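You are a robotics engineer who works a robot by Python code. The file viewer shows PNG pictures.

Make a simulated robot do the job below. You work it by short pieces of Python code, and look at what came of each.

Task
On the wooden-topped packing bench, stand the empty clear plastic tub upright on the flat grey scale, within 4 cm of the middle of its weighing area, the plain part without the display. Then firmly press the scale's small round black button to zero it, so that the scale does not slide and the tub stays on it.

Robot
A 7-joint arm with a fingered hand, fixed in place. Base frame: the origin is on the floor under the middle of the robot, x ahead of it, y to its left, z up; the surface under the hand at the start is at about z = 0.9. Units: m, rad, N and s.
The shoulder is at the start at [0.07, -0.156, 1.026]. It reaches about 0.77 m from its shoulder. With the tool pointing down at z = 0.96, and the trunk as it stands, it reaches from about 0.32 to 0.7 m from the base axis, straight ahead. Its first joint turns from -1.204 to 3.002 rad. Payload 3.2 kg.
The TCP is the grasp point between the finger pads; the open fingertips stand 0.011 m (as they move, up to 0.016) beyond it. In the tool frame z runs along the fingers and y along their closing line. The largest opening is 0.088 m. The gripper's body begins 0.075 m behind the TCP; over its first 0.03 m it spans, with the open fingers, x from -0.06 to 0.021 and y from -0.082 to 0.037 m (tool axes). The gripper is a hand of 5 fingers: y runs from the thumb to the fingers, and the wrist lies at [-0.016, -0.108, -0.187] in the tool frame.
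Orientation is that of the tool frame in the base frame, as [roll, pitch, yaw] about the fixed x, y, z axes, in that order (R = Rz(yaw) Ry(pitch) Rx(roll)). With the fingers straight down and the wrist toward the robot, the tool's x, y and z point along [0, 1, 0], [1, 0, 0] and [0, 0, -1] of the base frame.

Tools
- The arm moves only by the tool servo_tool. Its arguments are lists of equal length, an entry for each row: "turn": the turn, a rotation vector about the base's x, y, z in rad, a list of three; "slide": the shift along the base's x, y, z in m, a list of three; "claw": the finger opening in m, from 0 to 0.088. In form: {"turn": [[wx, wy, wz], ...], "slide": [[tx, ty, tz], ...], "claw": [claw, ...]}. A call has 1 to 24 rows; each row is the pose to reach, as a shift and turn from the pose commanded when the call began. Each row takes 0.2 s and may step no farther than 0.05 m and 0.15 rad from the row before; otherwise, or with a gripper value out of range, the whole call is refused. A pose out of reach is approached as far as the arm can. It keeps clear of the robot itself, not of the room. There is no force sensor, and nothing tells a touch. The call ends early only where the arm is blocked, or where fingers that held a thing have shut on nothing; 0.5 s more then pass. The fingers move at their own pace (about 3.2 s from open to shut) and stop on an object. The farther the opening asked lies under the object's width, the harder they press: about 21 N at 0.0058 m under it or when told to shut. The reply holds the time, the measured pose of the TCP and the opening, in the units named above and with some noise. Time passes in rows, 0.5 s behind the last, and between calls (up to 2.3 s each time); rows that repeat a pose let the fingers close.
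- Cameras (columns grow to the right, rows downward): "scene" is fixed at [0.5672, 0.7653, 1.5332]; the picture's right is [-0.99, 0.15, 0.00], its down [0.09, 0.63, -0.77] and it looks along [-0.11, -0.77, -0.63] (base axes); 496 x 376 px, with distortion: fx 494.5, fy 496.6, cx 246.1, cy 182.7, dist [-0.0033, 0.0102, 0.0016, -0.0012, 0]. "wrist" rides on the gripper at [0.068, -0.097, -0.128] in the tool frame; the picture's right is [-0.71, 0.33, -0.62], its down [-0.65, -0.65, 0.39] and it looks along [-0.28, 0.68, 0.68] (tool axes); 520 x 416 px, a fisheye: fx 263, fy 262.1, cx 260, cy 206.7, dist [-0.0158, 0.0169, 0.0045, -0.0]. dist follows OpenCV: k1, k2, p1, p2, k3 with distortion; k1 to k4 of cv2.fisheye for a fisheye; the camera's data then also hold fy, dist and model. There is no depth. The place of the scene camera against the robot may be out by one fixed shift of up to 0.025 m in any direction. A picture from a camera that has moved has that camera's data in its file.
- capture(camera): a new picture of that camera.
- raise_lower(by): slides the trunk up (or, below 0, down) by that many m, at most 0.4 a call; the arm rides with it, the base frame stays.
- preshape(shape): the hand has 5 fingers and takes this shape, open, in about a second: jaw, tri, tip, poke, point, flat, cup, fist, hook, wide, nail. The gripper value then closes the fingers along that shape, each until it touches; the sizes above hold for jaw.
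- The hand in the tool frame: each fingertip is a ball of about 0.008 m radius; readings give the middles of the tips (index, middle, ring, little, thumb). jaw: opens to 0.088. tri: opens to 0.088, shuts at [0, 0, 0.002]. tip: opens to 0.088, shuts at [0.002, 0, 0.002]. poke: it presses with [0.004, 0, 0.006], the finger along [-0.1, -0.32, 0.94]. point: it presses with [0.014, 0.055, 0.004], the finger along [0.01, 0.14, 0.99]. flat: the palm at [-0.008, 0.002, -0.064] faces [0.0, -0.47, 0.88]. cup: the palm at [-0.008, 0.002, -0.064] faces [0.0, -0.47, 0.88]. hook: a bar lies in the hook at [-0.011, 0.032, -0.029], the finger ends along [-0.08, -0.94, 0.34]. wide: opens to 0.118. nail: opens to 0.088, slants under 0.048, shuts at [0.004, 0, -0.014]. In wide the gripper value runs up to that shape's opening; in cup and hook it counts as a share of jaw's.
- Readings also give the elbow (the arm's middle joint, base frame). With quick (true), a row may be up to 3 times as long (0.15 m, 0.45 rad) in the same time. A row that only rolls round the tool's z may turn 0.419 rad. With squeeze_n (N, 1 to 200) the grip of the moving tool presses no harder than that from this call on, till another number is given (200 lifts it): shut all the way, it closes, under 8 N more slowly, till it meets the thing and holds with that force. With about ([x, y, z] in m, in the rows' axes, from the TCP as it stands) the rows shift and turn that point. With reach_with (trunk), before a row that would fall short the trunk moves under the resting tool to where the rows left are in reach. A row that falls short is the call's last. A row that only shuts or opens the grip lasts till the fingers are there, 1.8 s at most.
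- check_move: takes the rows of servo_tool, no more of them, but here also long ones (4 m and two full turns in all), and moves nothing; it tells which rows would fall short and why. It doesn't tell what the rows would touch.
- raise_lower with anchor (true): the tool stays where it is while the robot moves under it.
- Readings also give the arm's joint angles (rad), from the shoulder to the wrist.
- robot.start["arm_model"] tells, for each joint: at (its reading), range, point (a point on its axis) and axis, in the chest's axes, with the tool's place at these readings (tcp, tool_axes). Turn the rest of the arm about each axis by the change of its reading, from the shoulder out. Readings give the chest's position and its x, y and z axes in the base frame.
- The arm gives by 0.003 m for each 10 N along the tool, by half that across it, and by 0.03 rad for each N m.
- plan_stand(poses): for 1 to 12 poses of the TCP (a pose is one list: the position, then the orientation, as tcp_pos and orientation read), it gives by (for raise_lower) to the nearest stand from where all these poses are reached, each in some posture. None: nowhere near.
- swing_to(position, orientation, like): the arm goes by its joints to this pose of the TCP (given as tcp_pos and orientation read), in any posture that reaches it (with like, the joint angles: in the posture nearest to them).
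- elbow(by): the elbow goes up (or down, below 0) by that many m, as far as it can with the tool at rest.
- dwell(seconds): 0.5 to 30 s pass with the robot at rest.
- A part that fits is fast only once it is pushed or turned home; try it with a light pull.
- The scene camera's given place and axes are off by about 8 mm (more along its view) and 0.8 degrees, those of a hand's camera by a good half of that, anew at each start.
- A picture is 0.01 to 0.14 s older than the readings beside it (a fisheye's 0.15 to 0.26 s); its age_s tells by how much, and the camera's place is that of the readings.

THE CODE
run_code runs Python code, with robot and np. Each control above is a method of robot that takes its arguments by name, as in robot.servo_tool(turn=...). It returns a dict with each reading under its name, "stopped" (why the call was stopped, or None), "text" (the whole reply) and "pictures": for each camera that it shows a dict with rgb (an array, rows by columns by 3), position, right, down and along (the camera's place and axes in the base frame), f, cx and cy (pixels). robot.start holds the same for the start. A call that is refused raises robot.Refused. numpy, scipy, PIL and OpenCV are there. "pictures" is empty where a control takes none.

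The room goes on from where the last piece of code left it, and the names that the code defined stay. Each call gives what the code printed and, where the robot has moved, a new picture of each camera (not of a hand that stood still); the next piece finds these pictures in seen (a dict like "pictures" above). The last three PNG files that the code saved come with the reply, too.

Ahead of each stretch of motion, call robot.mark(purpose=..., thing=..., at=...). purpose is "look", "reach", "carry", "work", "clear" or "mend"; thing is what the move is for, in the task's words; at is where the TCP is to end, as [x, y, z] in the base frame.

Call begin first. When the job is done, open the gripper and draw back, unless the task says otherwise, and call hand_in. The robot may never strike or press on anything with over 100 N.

Request:
begin()

```text
The code runs in /workdir/runs/start0.
t: 0.0
tcp_pos: [0.3823, 0.0904, 1.0896]
orientation: [-3.139, 0.001, 1.572]
opening: 0.0879
shape: jaw
fingertips: [[0.0082, 0.0498, -0.0011], [-0.0101, 0.052, 0.0024], [-0.028, 0.0518, -0.0009], [-0.0453, 0.0461, -0.0199], [0.0002, -0.053, 0.0021]]
joint angles: [2.595, 0.354, 1.436, 1.758, 1.922, 1.508, -1.773]
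elbow: [0.1962, -0.2147, 1.2314]
trunk travel left (down, up): [-0.651, 0.189]
chest position: [0.001, -0.0015, 1.0258]
chest axes: [[1.0, 0.0, -0.0004], [0.0, 1.0, 0.0005], [0.0004, -0.0005, 1.0]]
at 0 s; pictures: scene, wrist
```

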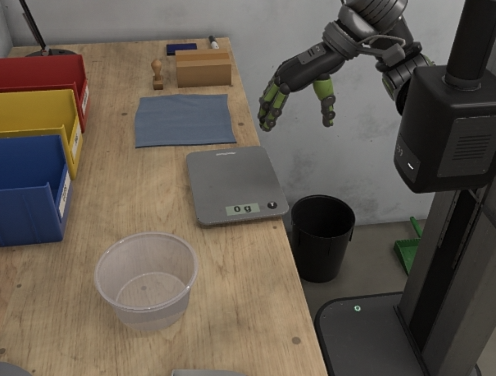

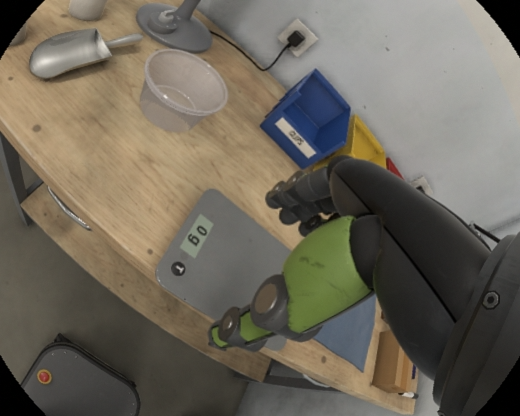

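```python
from PIL import Image
import cv2
S=robot.start
print(S.keys())
for k,p in S['pictures'].items():
    print(k,{a:b for a,b in p.items() if a!='rgb'})
    Image.fromarray(p['rgb']).resize((p['rgb'].shape[1]*3,p['rgb'].shape[0]*3),Image.BICUBIC).save(k+'0.png')
print(S['arm_model'])
```

```text
dict_keys(['stopped', 'text', 't', 'tcp_pos', 'orientation', 'opening', 'shape', 'fingertips', 'joint angles', 'elbow', 'trunk travel left (down, up)', 'chest position', 'chest axes', 'pictures', 'arm_model'])
scene {'position': array([0.5672, 0.7653, 1.5332]), 'right': array([-0.9894,  0.1451,  0.    ]), 'down': array([ 0.0918,  0.6261, -0.7743]), 'along': array([-0.1123, -0.7661, -0.6328]), 'f': 494.5, 'cx': 246.1, 'cy': 182.7, 'fy': 496.6, 'dist': array([-0.0033,  0.0102,  0.0016, -0.0012,  0.    ]), 'model': 'radial', 'age_s': 0.042}
wrist {'position': array([0.2852, 0.1584, 1.2167]), 'right': array([ 0.3336, -0.7076,  0.6228]), 'down': array([-0.6539, -0.6496, -0.3879]), 'along': array([ 0.6791, -0.2778, -0.6795]), 'f': 263.0, 'cx': 260.0, 'cy': 206.7, 'fy': 262.1, 'dist': array([-0.0158,  0.0169,  0.0045, -0.    ]), 'model': 'fisheye', 'age_s': 0.242}
{'at': [2.59565, 0.35343, 1.43658, 1.7579, 1.92091, 1.50831, -1.77273], 'range': [[-1.15192, 2.96706], [-0.40143, 2.56563], [-2.56563, 2.56563], [0.03491, 2.51327], [-2.86234, 2.86234], [-2.00713, 2.00713], [-3.00197, 3.00197]], 'point': [[0.0696, -0.0895, 0.0003], [0.0696, -0.1552, 0.0004], [0.1059, -0.1809, 0.0602], [0.1988, -0.2149, 0.206], [0.2328, -0.1249, 0.2361], [0.2733, 0.0762, 0.2506], [0.3064, 0.0762, 0.2067]], 'axis': [[0.0, -1.0, 0.0005], [0.8549, -0.0003, -0.5188], [0.4868, -0.3457, 0.8022], [-0.8232, 0.1258, 0.5537], [0.1967, 0.9779, 0.0703], [-0.7827, 0.1998, -0.5895], [0.6017, 0.0002, -0.7988]], 'slides':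 [False, False, False, False, False, False, False], 'tcp': [0.381, 0.0924, 0.0638], 'tool_axes': [[-0.0007, 1.0, -0.0003], [1.0, 0.0007, -0.0002], [-0.0002, -0.0003, -1.0]]}
at 0 s; pictures: scene0.png, wrist0.png
```

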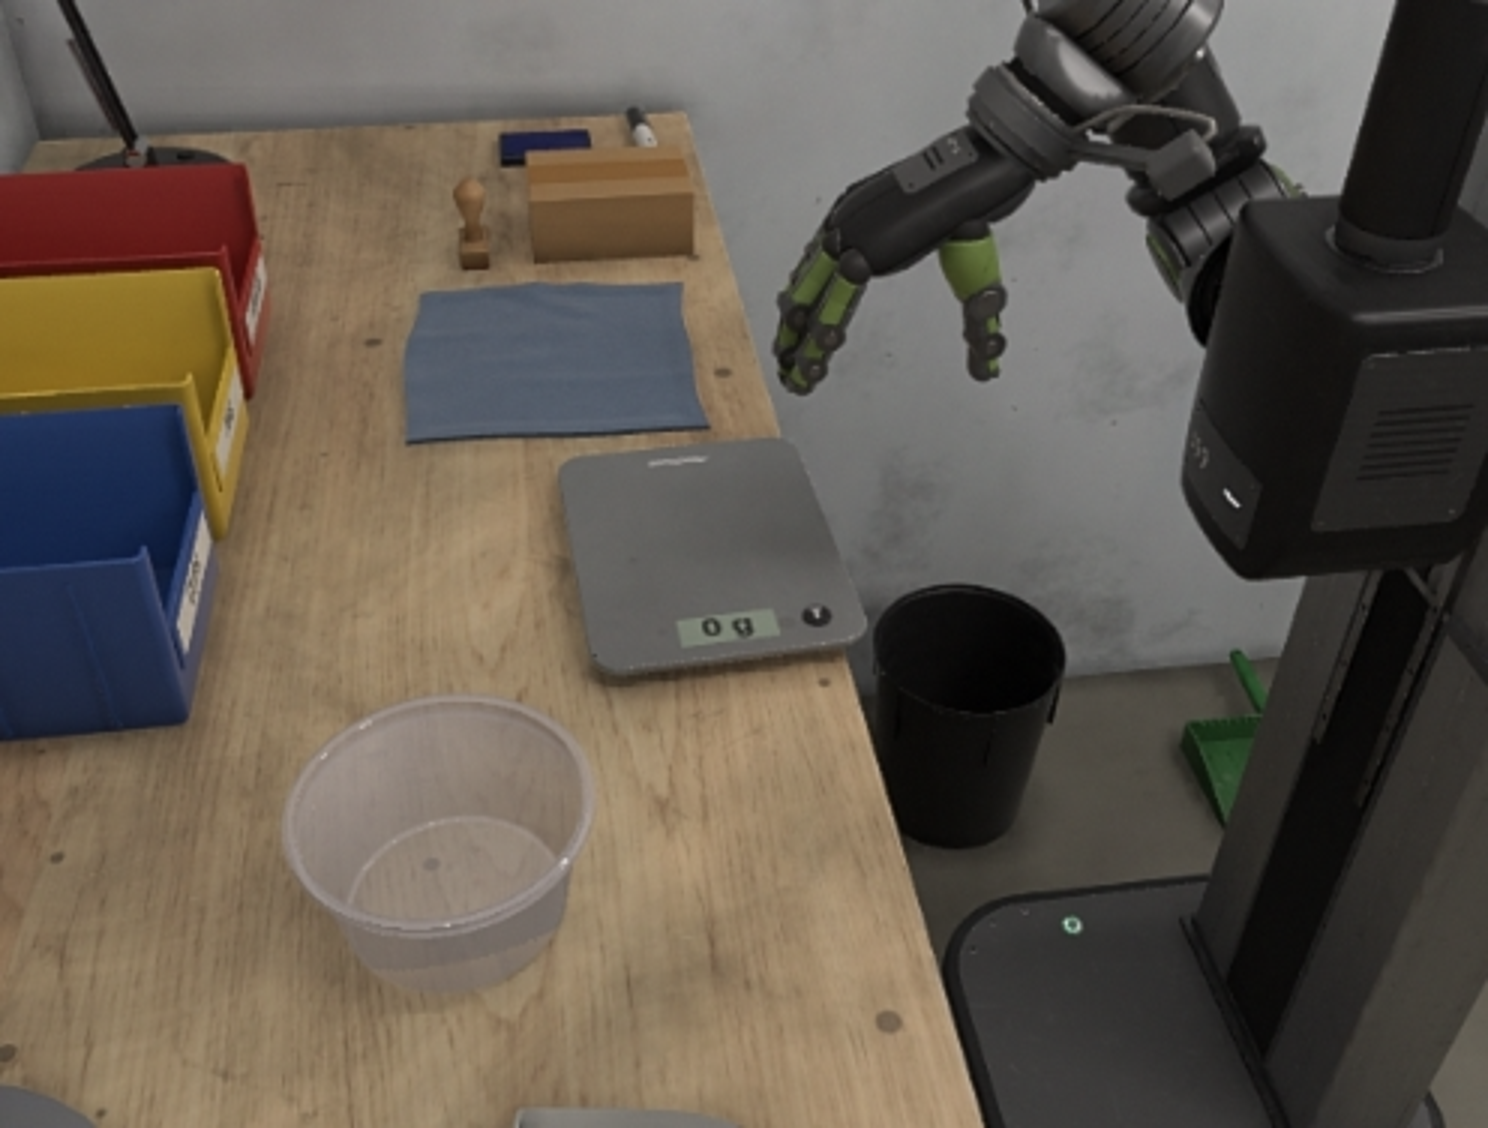

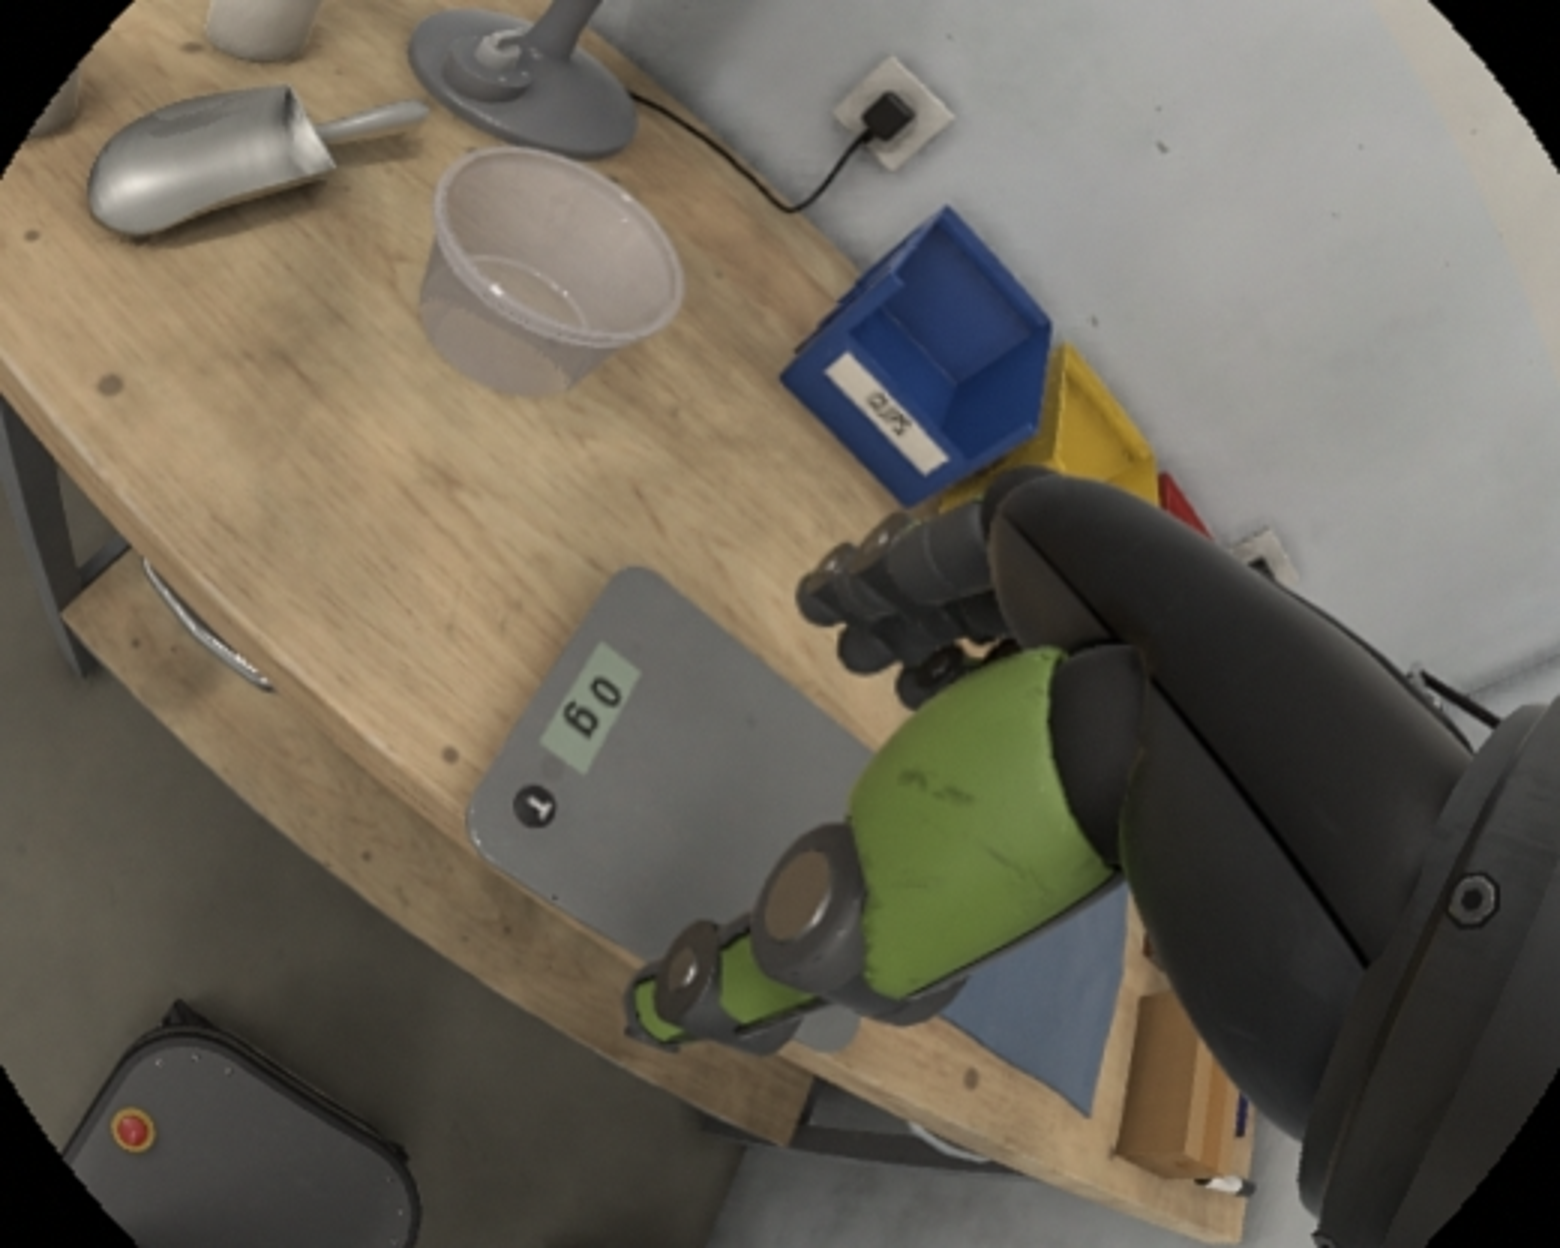

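```python
from scipy.spatial.transform import Rotation as Rot
from scipy.optimize import least_squares
def Kof(p): return np.array([[p['f'],0,p['cx']],[0,p['fy'],p['cy']],[0,0,1.]])
def Rof(p):
    M=np.array([p['right'],p['down'],p['along']]).T
    u,s,vt=np.linalg.svd(M); return u@vt
def ray(p,uv):
    uv=np.array(uv,float).reshape(-1,1,2)
    if p['model']=='fisheye': n=cv2.fisheye.undistortPoints(uv,Kof(p),np.array(p['dist'],float))
    else: n=cv2.undistortPoints(uv,Kof(p),np.array(p['dist'],float))
    n=n.reshape(-1,2); d=np.c_[n,np.ones(len(n))]@Rof(p).T
    return d/np.linalg.norm(d,axis=1)[:,None]
def proj(p,X):
    X=np.array(X,float).reshape(-1,3); c=((X-p['position'])@Rof(p)).reshape(-1,1,3)
    if p['model']=='fisheye': uv,_=cv2.fisheye.projectPoints(c,np.zeros(3),np.zeros(3),Kof(p),np.array(p['dist'],float))
    else: uv,_=cv2.projectPoints(c,np.zeros(3),np.zeros(3),Kof(p),np.array(p['dist'],float))
    return uv.reshape(-1,2)
def onz(p,uv,z):
    d=ray(p,uv); t=(z-p['position'][2])/d[:,2]; return p['position']+d*t[:,None]
def tri(obs):
    A=np.zeros((3,3));b=np.zeros(3)
    for p,uv in obs:
        d=ray(p,uv)[0];M=np.eye(3)-np.outer(d,d);A+=M;b+=M@p['position']
    X=np.linalg.solve(A,b)
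    return X,[np.linalg.norm(np.cross(X-p['position'],ray(p,uv)[0])) for p,uv in obs]
def avg(cam,n=6):
    ps=[robot.capture(camera=cam)['pictures'][cam] for i in range(n)]
    p=dict(ps[-1]); p['rgb']=np.mean([q['rgb'] for q in ps],0).astype(np.uint8)
    for k in ['position','right','down','along']: p[k]=np.mean([q[k] for q in ps],0)
    return p
def crop(p,box,s,name,pts=None,gain=1.0):
    x0,y0,x1,y1=box
    im=cv2.resize(p['rgb'][y0:y1,x0:x1],None,fx=s,fy=s,interpolation=cv2.INTER_CUBIC)
    im=np.clip(im*gain,0,255).astype(np.uint8)
    if pts is not None:
        for u,v in pts: cv2.circle(im,(int(round((u-x0+.5)*s-.5)),int(round((v-y0+.5)*s-.5))),2,(255,0,0),-1)
    Image.fromarray(im).save(name)
np.set_printoptions(precision=4,suppress=True)
sc0=S['pictures']['scene'];wr0=S['pictures']['wrist']
u3=lambda a:(np.array(a,float)+.5)/3-.5
for n,a,b in [('button',(817,615),(534,806)),('knot1',(824,682),(450,755)),('knot2',(888,1021),(110,385)),('knot3',(723,372),(971,1078)),('cloth',(709,428),(0,0)),('clothfar',(683,283),(1090,1115)),('bin',(186,722),(781,378)),('benchcorner',(686,113),(1240,1242))]:
    print(n,tri([(sc0,u3(a)),(wr0,u3(b))]), onz(sc0,u3(a),.9),onz(wr0,u3(b),.9))
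def pose(r): return np.array(r['tcp_pos']),Rot.from_euler('xyz',r['orientation']).as_matrix()
p0,R0=pose(S)
tips=p0+np.array(S['fingertips'])@R0.T
crop(sc0,(240,40,360,150),8,'a.png',proj(sc0,tips))
crop(wr0,(180,150,360,370),5,'b.png',proj(wr0,tips))
```

```text
button (array([0.4152, 0.0918, 0.9138]), [np.float64(0.005216522264808285), np.float64(0.005216522264808276)]) [[0.4152 0.0716 0.9   ]] [[0.4162 0.0922 0.9   ]]
knot1 (array([0.4174, 0.1314, 0.8948]), [np.float64(0.005312429814729765), np.float64(0.005312429814729644)]) [[0.4223 0.132  0.9   ]] [[0.4105 0.1347 0.9   ]]
knot2 (array([0.4307, 0.3681, 0.899 ]), [np.float64(0.005299870011157582), np.float64(0.005299870011157452)]) [[0.4355 0.3661 0.9   ]] [[0.4253 0.3694 0.9   ]]
knot3 (array([ 0.4314, -0.2447,  0.8818]), [np.float64(0.002623427017327728), np.float64(0.0026234270173277016)]) [[ 0.4356 -0.2209  0.9   ]] [[ 0.4219 -0.2191  0.9   ]]
cloth (array([0.4272, 0.2767, 1.1568]), [np.float64(0.08385550002106343), np.float64(0.0838555000210635)]) [[ 0.4565 -0.1459  0.9   ]] [[0.5381 0.7181 0.9   ]]
clothfar (array([ 0.4476, -0.3929,  0.8848]), [np.float64(0.0002838236711517248), np.float64(0.000283823671151746)]) [[ 0.4504 -0.3663  0.9   ]] [[ 0.44   -0.3672  0.9   ]]
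bin (array([0.798 , 0.1157, 0.9002]), [np.float64(0.004280744404732186), np.float64(0.004280744404732397)]) [[0.801  0.1099 0.9   ]] [[0.7917 0.1185 0.9   ]]
benchcorner (array([ 0.3965, -0.7974,  0.8731]), [np.float64(0.003794017402812246), np.float64(0.0037940174028124754)]) [[ 0.4053 -0.7247  0.9   ]] [[ 0.3878 -0.7325  0.9   ]]
at 0 s; pictures: a.png, b.png
```

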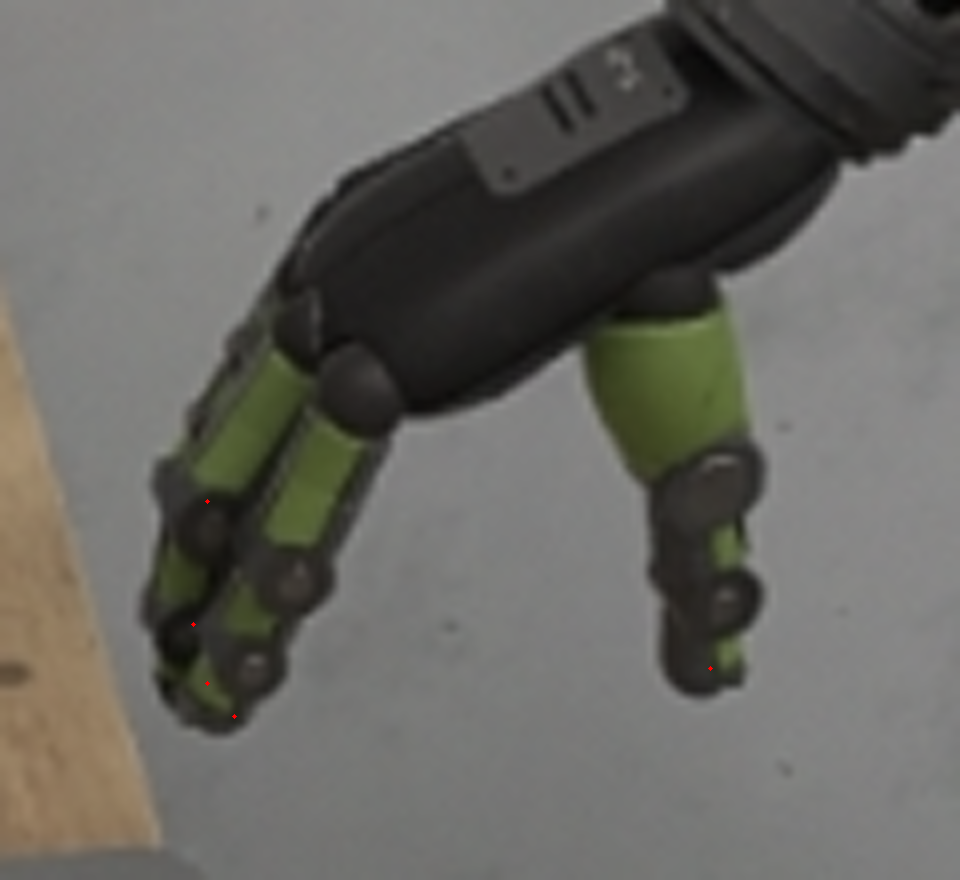

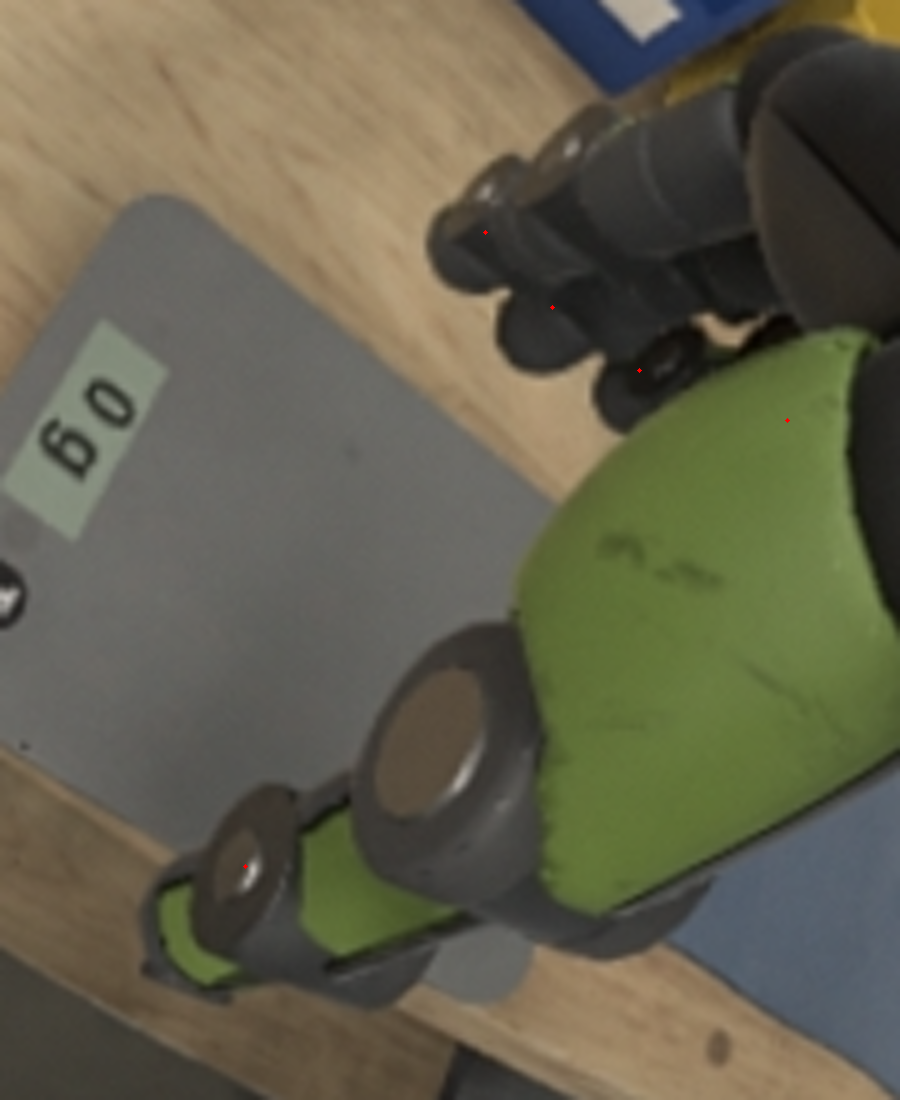

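```python
sc0=avg('scene');wr0=avg('wrist')
crop(sc0,(85,220,210,340),8,'a.png')
crop(wr0,(130,40,240,140),9,'b.png')
crop(sc0,(175,135,300,235),8,'c.png')
print(wr0['position'],wr0['along'])
```

```text
[0.2852 0.1584 1.2167] [ 0.6791 -0.2778 -0.6795]
at 0 s; pictures: a.png, b.png, c.png
```

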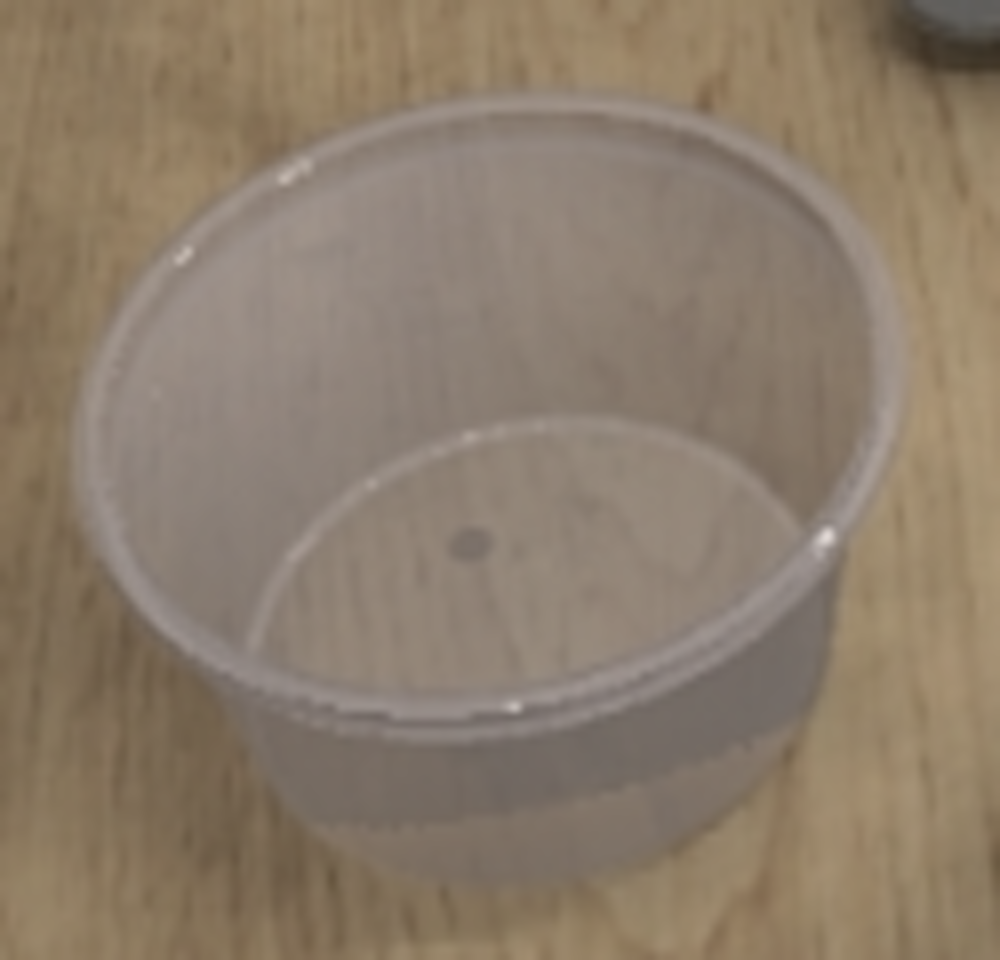

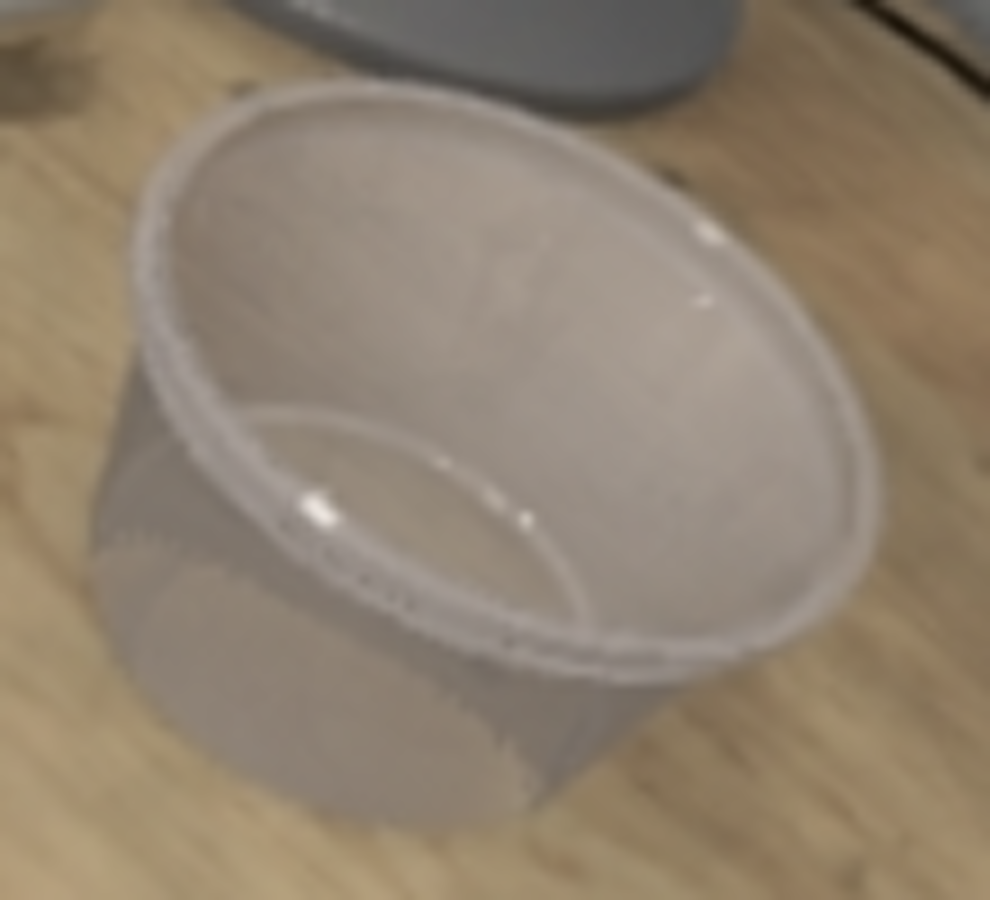

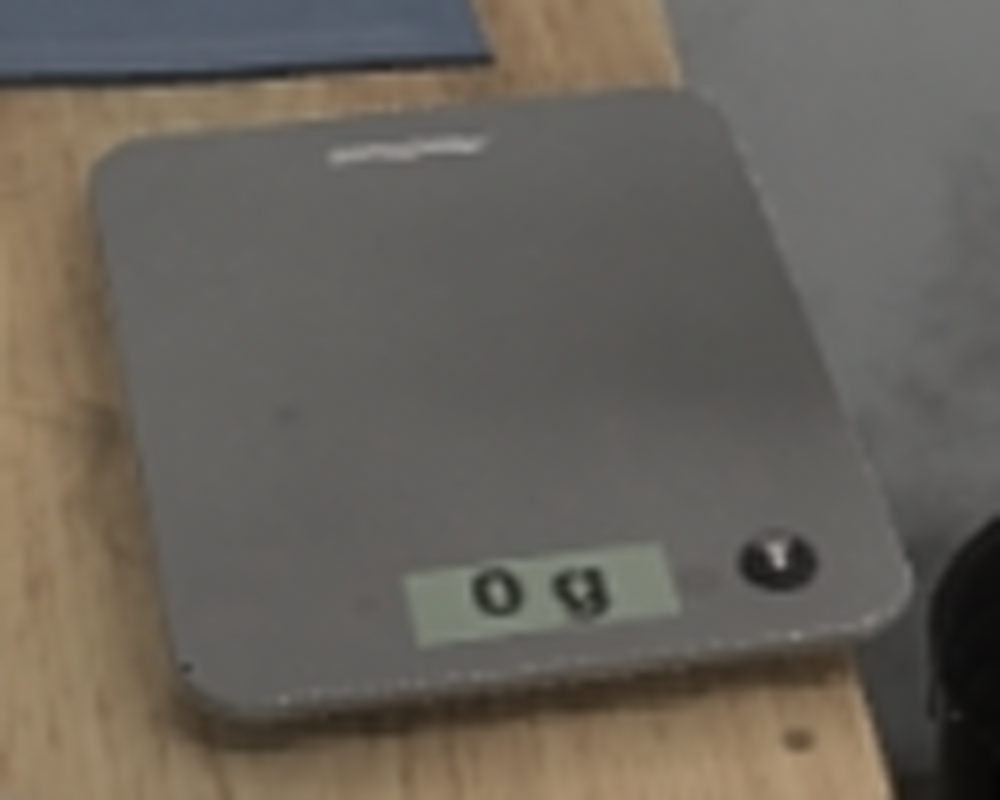

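```python
def uc(pts,x0,y0,s): return (np.array(pts,float)+.5)/s-.5+[x0,y0]
rimS=uc([(75,450),(100,345),(180,240),(290,158),(420,108),(550,92),(680,107),(790,160),(870,245),(908,360),(890,465),(830,555),(700,660),(560,722),(430,738),(300,715),(180,655),(100,555)],85,220,8)
botS=uc([(255,630),(300,548),(372,484),(470,437),(570,420),(680,437),(770,492),(790,735),(700,825),(620,868),(510,888),(400,872),(310,822),(255,750)],85,220,8)
rimW=uc([(133,260),(160,165),(250,98),(370,78),(500,105),(620,160),(720,228),(810,320),(865,420),(882,510),(850,600),(760,660),(640,682),(500,660),(380,610),(270,538),(190,450),(145,350)],130,40,9)
botW=uc([(92,560),(115,660),(200,750),(300,805),(420,832),(520,815),(580,600),(527,520),(443,462),(350,422),(260,410)],130,40,9)
def circ(P):
    f=lambda a:np.hypot(P[:,0]-a[0],P[:,1]-a[1])-a[2]
    r=least_squares(f,[*P[:,:2].mean(0),.05]); return r.x,np.std(r.fun)
for z in [.895,.9,.905]: print('bot',z,circ(onz(sc0,botS,z)),circ(onz(wr0,botW,z)))
for z in [.96,.97,.975,.98,.99]: print('rim',z,circ(onz(sc0,rimS,z)),circ(onz(wr0,rimW,z)))
corn=uc([(84,140),(712,82),(930,625),(190,715)],175,135,8)
disp=uc([(404,576),(664,542),(683,612),(419,649)],175,135,8)
dispW=u3([(641,671),(584,775),(540,739),(604,641)])
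for a,b in zip(disp,dispW): print(tri([(sc0,a),(wr0,b)]))
print(onz(sc0,corn,.914),onz(sc0,disp,.914),onz(sc0,uc([(740,563),(817,560),(778,533),(778,590)],175,135,8),.914))
```

```text
bot 0.895 (array([0.6436, 0.2591, 0.0563]), np.float64(0.00030236881400409543)) (array([0.6375, 0.2709, 0.057 ]), np.float64(0.0005454401819381219))
bot 0.9 (array([0.643 , 0.263 , 0.0559]), np.float64(0.0002999998950601722)) (array([0.632 , 0.2692, 0.0561]), np.float64(0.0005369627156350751))
bot 0.905 (array([0.6424, 0.267 , 0.0554]), np.float64(0.0002976309761162392)) (array([0.6265, 0.2674, 0.0553]), np.float64(0.0005284852493319985))
rim 0.96 (array([0.6437, 0.2501, 0.0779]), np.float64(0.000738335113755019)) (array([0.6498, 0.2741, 0.0819]), np.float64(0.002184048703149113))
rim 0.97 (array([0.6424, 0.2591, 0.0765]), np.float64(0.0007254541801584613)) (array([0.6356, 0.2696, 0.0787]), np.float64(0.002098966946111768))
rim 0.975 (array([0.6417, 0.2636, 0.0758]), np.float64(0.0007190137133601659)) (array([0.6285, 0.2674, 0.0771]), np.float64(0.002056426067593083))
rim 0.98 (array([0.641 , 0.2681, 0.0752]), np.float64(0.0007125732465618804)) (array([0.6214, 0.2651, 0.0755]), np.float64(0.002013885189074387))
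rim 0.99 (array([0.6397, 0.2771, 0.0738]), np.float64(0.0006996923129653257)) (array([0.6072, 0.2606, 0.0723]), np.float64(0.0019288034320370147))
(array([0.5039, 0.0839, 0.9135]), [np.float64(0.004324577124672599), np.float64(0.004324577124672565)])
(array([0.4414, 0.0805, 0.9131]), [np.float64(0.00465511897343304), np.float64(0.004655118973433159)])
(array([0.4412, 0.1059, 0.9142]), [np.float64(0.004545932560128596), np.float64(0.004545932560128546)])
(array([0.5034, 0.1073, 0.9125]), [np.float64(0.0038346961657793675), np.float64(0.003834696165779253)])
[[ 0.5715 -0.1054  0.914 ]
 [ 0.4007 -0.1076  0.914 ]
 [ 0.3884  0.1136  0.914 ]
 [ 0.5591  0.1185  0.914 ]] [[0.5064 0.0794 0.914 ]
 [0.4443 0.0764 0.914 ]
 [0.4439 0.101  0.914 ]
 [0.5057 0.1045 0.914 ]] [[0.4279 0.0863 0.914 ]
 [0.4098 0.0879 0.914 ]
 [0.4171 0.0772 0.914 ]
 [0.4208 0.0968 0.914 ]]
at 0 s; pictures: none, as the robot has not moved
```

```python
Rd=np.array([[0,1,0],[1,0,0],[0,0,-1.]]).T
def RT(yaw,tilt,side=0):
    return Rot.from_euler('z',yaw,degrees=True).as_matrix()@Rot.from_euler('y',-tilt,degrees=True).as_matrix()@Rot.from_euler('x',side,degrees=True).as_matrix()@Rd
def eul(R): return Rot.from_matrix(R).as_euler('xyz').tolist()
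cmd=[p0.copy(),R0.copy()]
def rows(P,Rs,claw):
    if np.isscalar(claw): claw=[claw]*len(P)
    return dict(turn=[Rot.from_matrix(R@cmd[1].T).as_rotvec().tolist() for R in Rs],slide=[(np.array(p)-cmd[0]).tolist() for p in P],claw=[float(c) for c in claw])
tub=np.array([.637,.266])
def dirv(y): return np.array([np.cos(np.radians(y)),np.sin(np.radians(y)),0])
print(RT(30,10))
for yaw in [25,35]:
    g=np.r_[tub,.955]-.066*dirv(yaw); Rg=RT(yaw,10)
    pl=np.array([.48,-.02,.97])-.066*dirv(0)
    P=[g-.07*Rg[:,2],g,g+[0,0,.05],pl+[0,0,.03],pl,pl+[0,0,.06],[.415,.092,.98],[.415,.092,.92]]
    Rs=[Rg,Rg,Rg,RT(0,10),RT(0,10),RT(0,10),RT(-30,19),RT(-30,19)]
    print(yaw,g,robot.check_move(**rows(P,Rs,.04))['text'])
```

```text
[[-0.5     0.8529  0.1504]
 [ 0.866   0.4924  0.0868]
 [ 0.      0.1736 -0.9848]]
25 [0.5772 0.2381 0.955 ] every row is in reach
fingertips at the last pose, as now bent (base frame): [[0.459, 0.078, 0.937], [0.452, 0.06, 0.934], [0.442, 0.045, 0.937], [0.424, 0.035, 0.954], [0.371, 0.118, 0.9]]
35 [0.5829 0.2281 0.955 ] every row is in reach
fingertips at the last pose, as now bent (base frame): [[0.459, 0.078, 0.937], [0.452, 0.06, 0.934], [0.442, 0.045, 0.937], [0.424, 0.035, 0.954], [0.371, 0.118, 0.9]]
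at 0 s; pictures: scene, wrist
```

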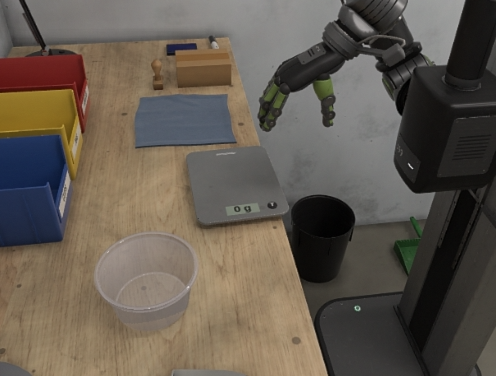

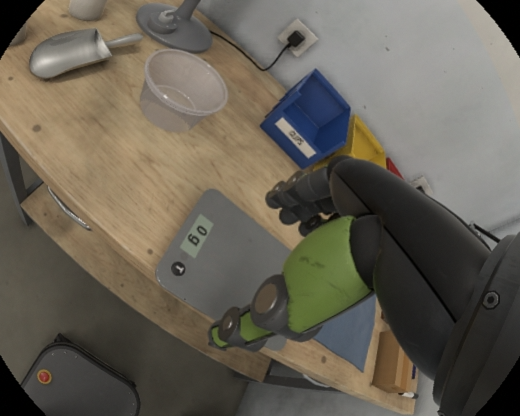

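```python
from scipy.spatial.transform import Slerp
def go(P,Rs,claw,**kw):
    r=robot.servo_tool(**rows(P,Rs,claw),**kw)
    cmd[0]=np.array(P[-1],float);cmd[1]=Rs[-1].copy()
    print(r['text']); 
    if r['stopped']: print('STOPPED',r['stopped'])
    return r
def ease(n): 
    t=np.arange(1,n+1)/n; return .5*t+.5*(3*t*t-2*t**3)
def bez(C,t):
    C=[np.array(c,float) for c in C]
    while len(C)>1: C=[(1-t)*a+t*b for a,b in zip(C[:-1],C[1:])]
    return C[0]
def slerp(Ra,Rb,ts): return list(Slerp([0,1],Rot.from_matrix([Ra,Rb]))(np.clip(ts,0,1)).as_matrix())
yaw=28
Rg=RT(yaw,10); g=np.r_[tub,.955]-.066*dirv(yaw); pre=g-.06*Rg[:,2]
robot.mark(purpose='reach',thing='clear plastic tub',at=g.tolist())
r=robot.preshape(shape='tri'); print(r['text'])
ts=ease(9)
r1=go([bez([cmd[0],pre-.06*Rg[:,2],pre],t) for t in ts],slerp(cmd[1],Rg,ts),np.linspace(.088,.04,10)[1:])
print(pre,eul(Rg))
```

```text
t: 0.9
tcp_pos: [0.3822, 0.0904, 1.0896]
orientation: [-3.141, 0.001, 1.572]
opening: 0.088
shape: tri
fingertips: [[0.0104, 0.0505, -0.0011], [-0.0101, 0.052, 0.0024], [-0.0278, -0.0049, -0.0438], [-0.0417, -0.0063, -0.0483], [0.0002, -0.053, 0.0021]]
joint angles: [2.595, 0.353, 1.436, 1.758, 1.922, 1.508, -1.773]
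elbow: [0.1962, -0.2147, 1.2314]
trunk travel left (down, up): [-0.651, 0.189]
chest position: [0.0009, -0.0014, 1.0258]
chest axes: [[1.0, 0.0, -0.0003], [0.0, 1.0, 0.0005], [0.0003, -0.0005, 1.0]]
t: 3.9
tcp_pos: [0.5685, 0.2328, 1.0145]
orientation: [2.971, -0.004, 2.062]
opening: 0.0382
shape: tri
fingertips: [[0.0087, 0.0271, 0.003], [-0.0091, 0.0273, 0.0034], [-0.0279, -0.0053, -0.0471], [-0.0426, -0.0069, -0.0532], [0.0008, -0.0279, 0.0008]]
joint angles: [2.094, -0.133, 1.344, 0.949, 1.677, 0.969, -2.45]
elbow: [0.2834, -0.0972, 1.1419]
joints allow a turn about the tool's z of: [0.349, -0.349]
trunk travel left (down, up): [-0.651, 0.189]
chest position: [0.0013, -0.001, 1.0257]
chest axes: [[1.0, 0.0, -0.0009], [0.0, 1.0, 0.0], [0.0009, 0.0, 1.0]]
[0.5695 0.2301 1.0141] [2.96705972839036, 0.0, 2.059488517353309]
at 4 s; pictures: scene, wrist
```

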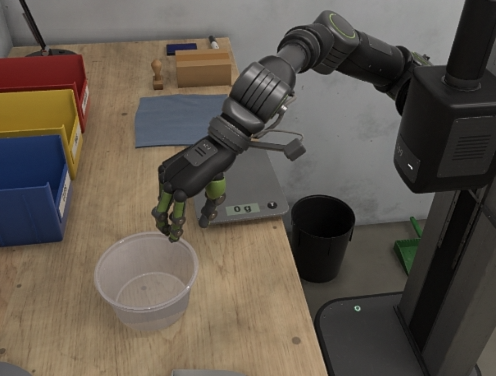

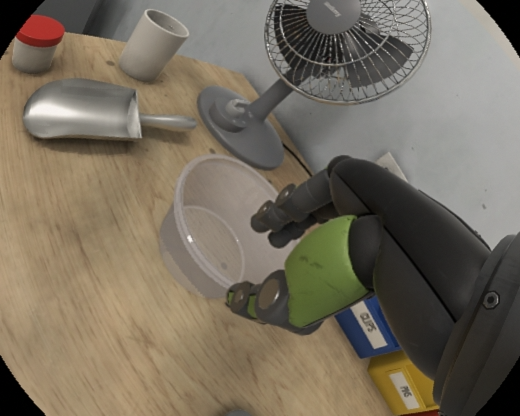

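```python
sc1=avg('scene');wr1=avg('wrist')
rr=robot.capture(camera='wrist');print(rr['text'])
def ring(c,r,z,n=40):
    a=np.linspace(0,2*np.pi,n,endpoint=False); return np.c_[c[0]+r*np.cos(a),c[1]+r*np.sin(a),np.full(n,z)]
def tipsof(r):
    p,R=pose(r); return p+np.array(r['fingertips'])@R.T
X=np.r_[ring(tub,.0755,.975),ring(tub,.056,.9),tipsof(r1)]
crop(wr1,(140,135,330,335),6,'a.png',proj(wr1,X))
crop(sc1,(85,150,240,340),6,'b.png',proj(sc1,X))
crop(wr1,(0,0,520,416),3,'c.png')
print(wr1['position'],seen['wrist']['position'])
```

```text
taken
[0.4335 0.2361 1.1231] [0.4335 0.2361 1.1231]
at 4 s; pictures: a.png, b.png, c.png
```

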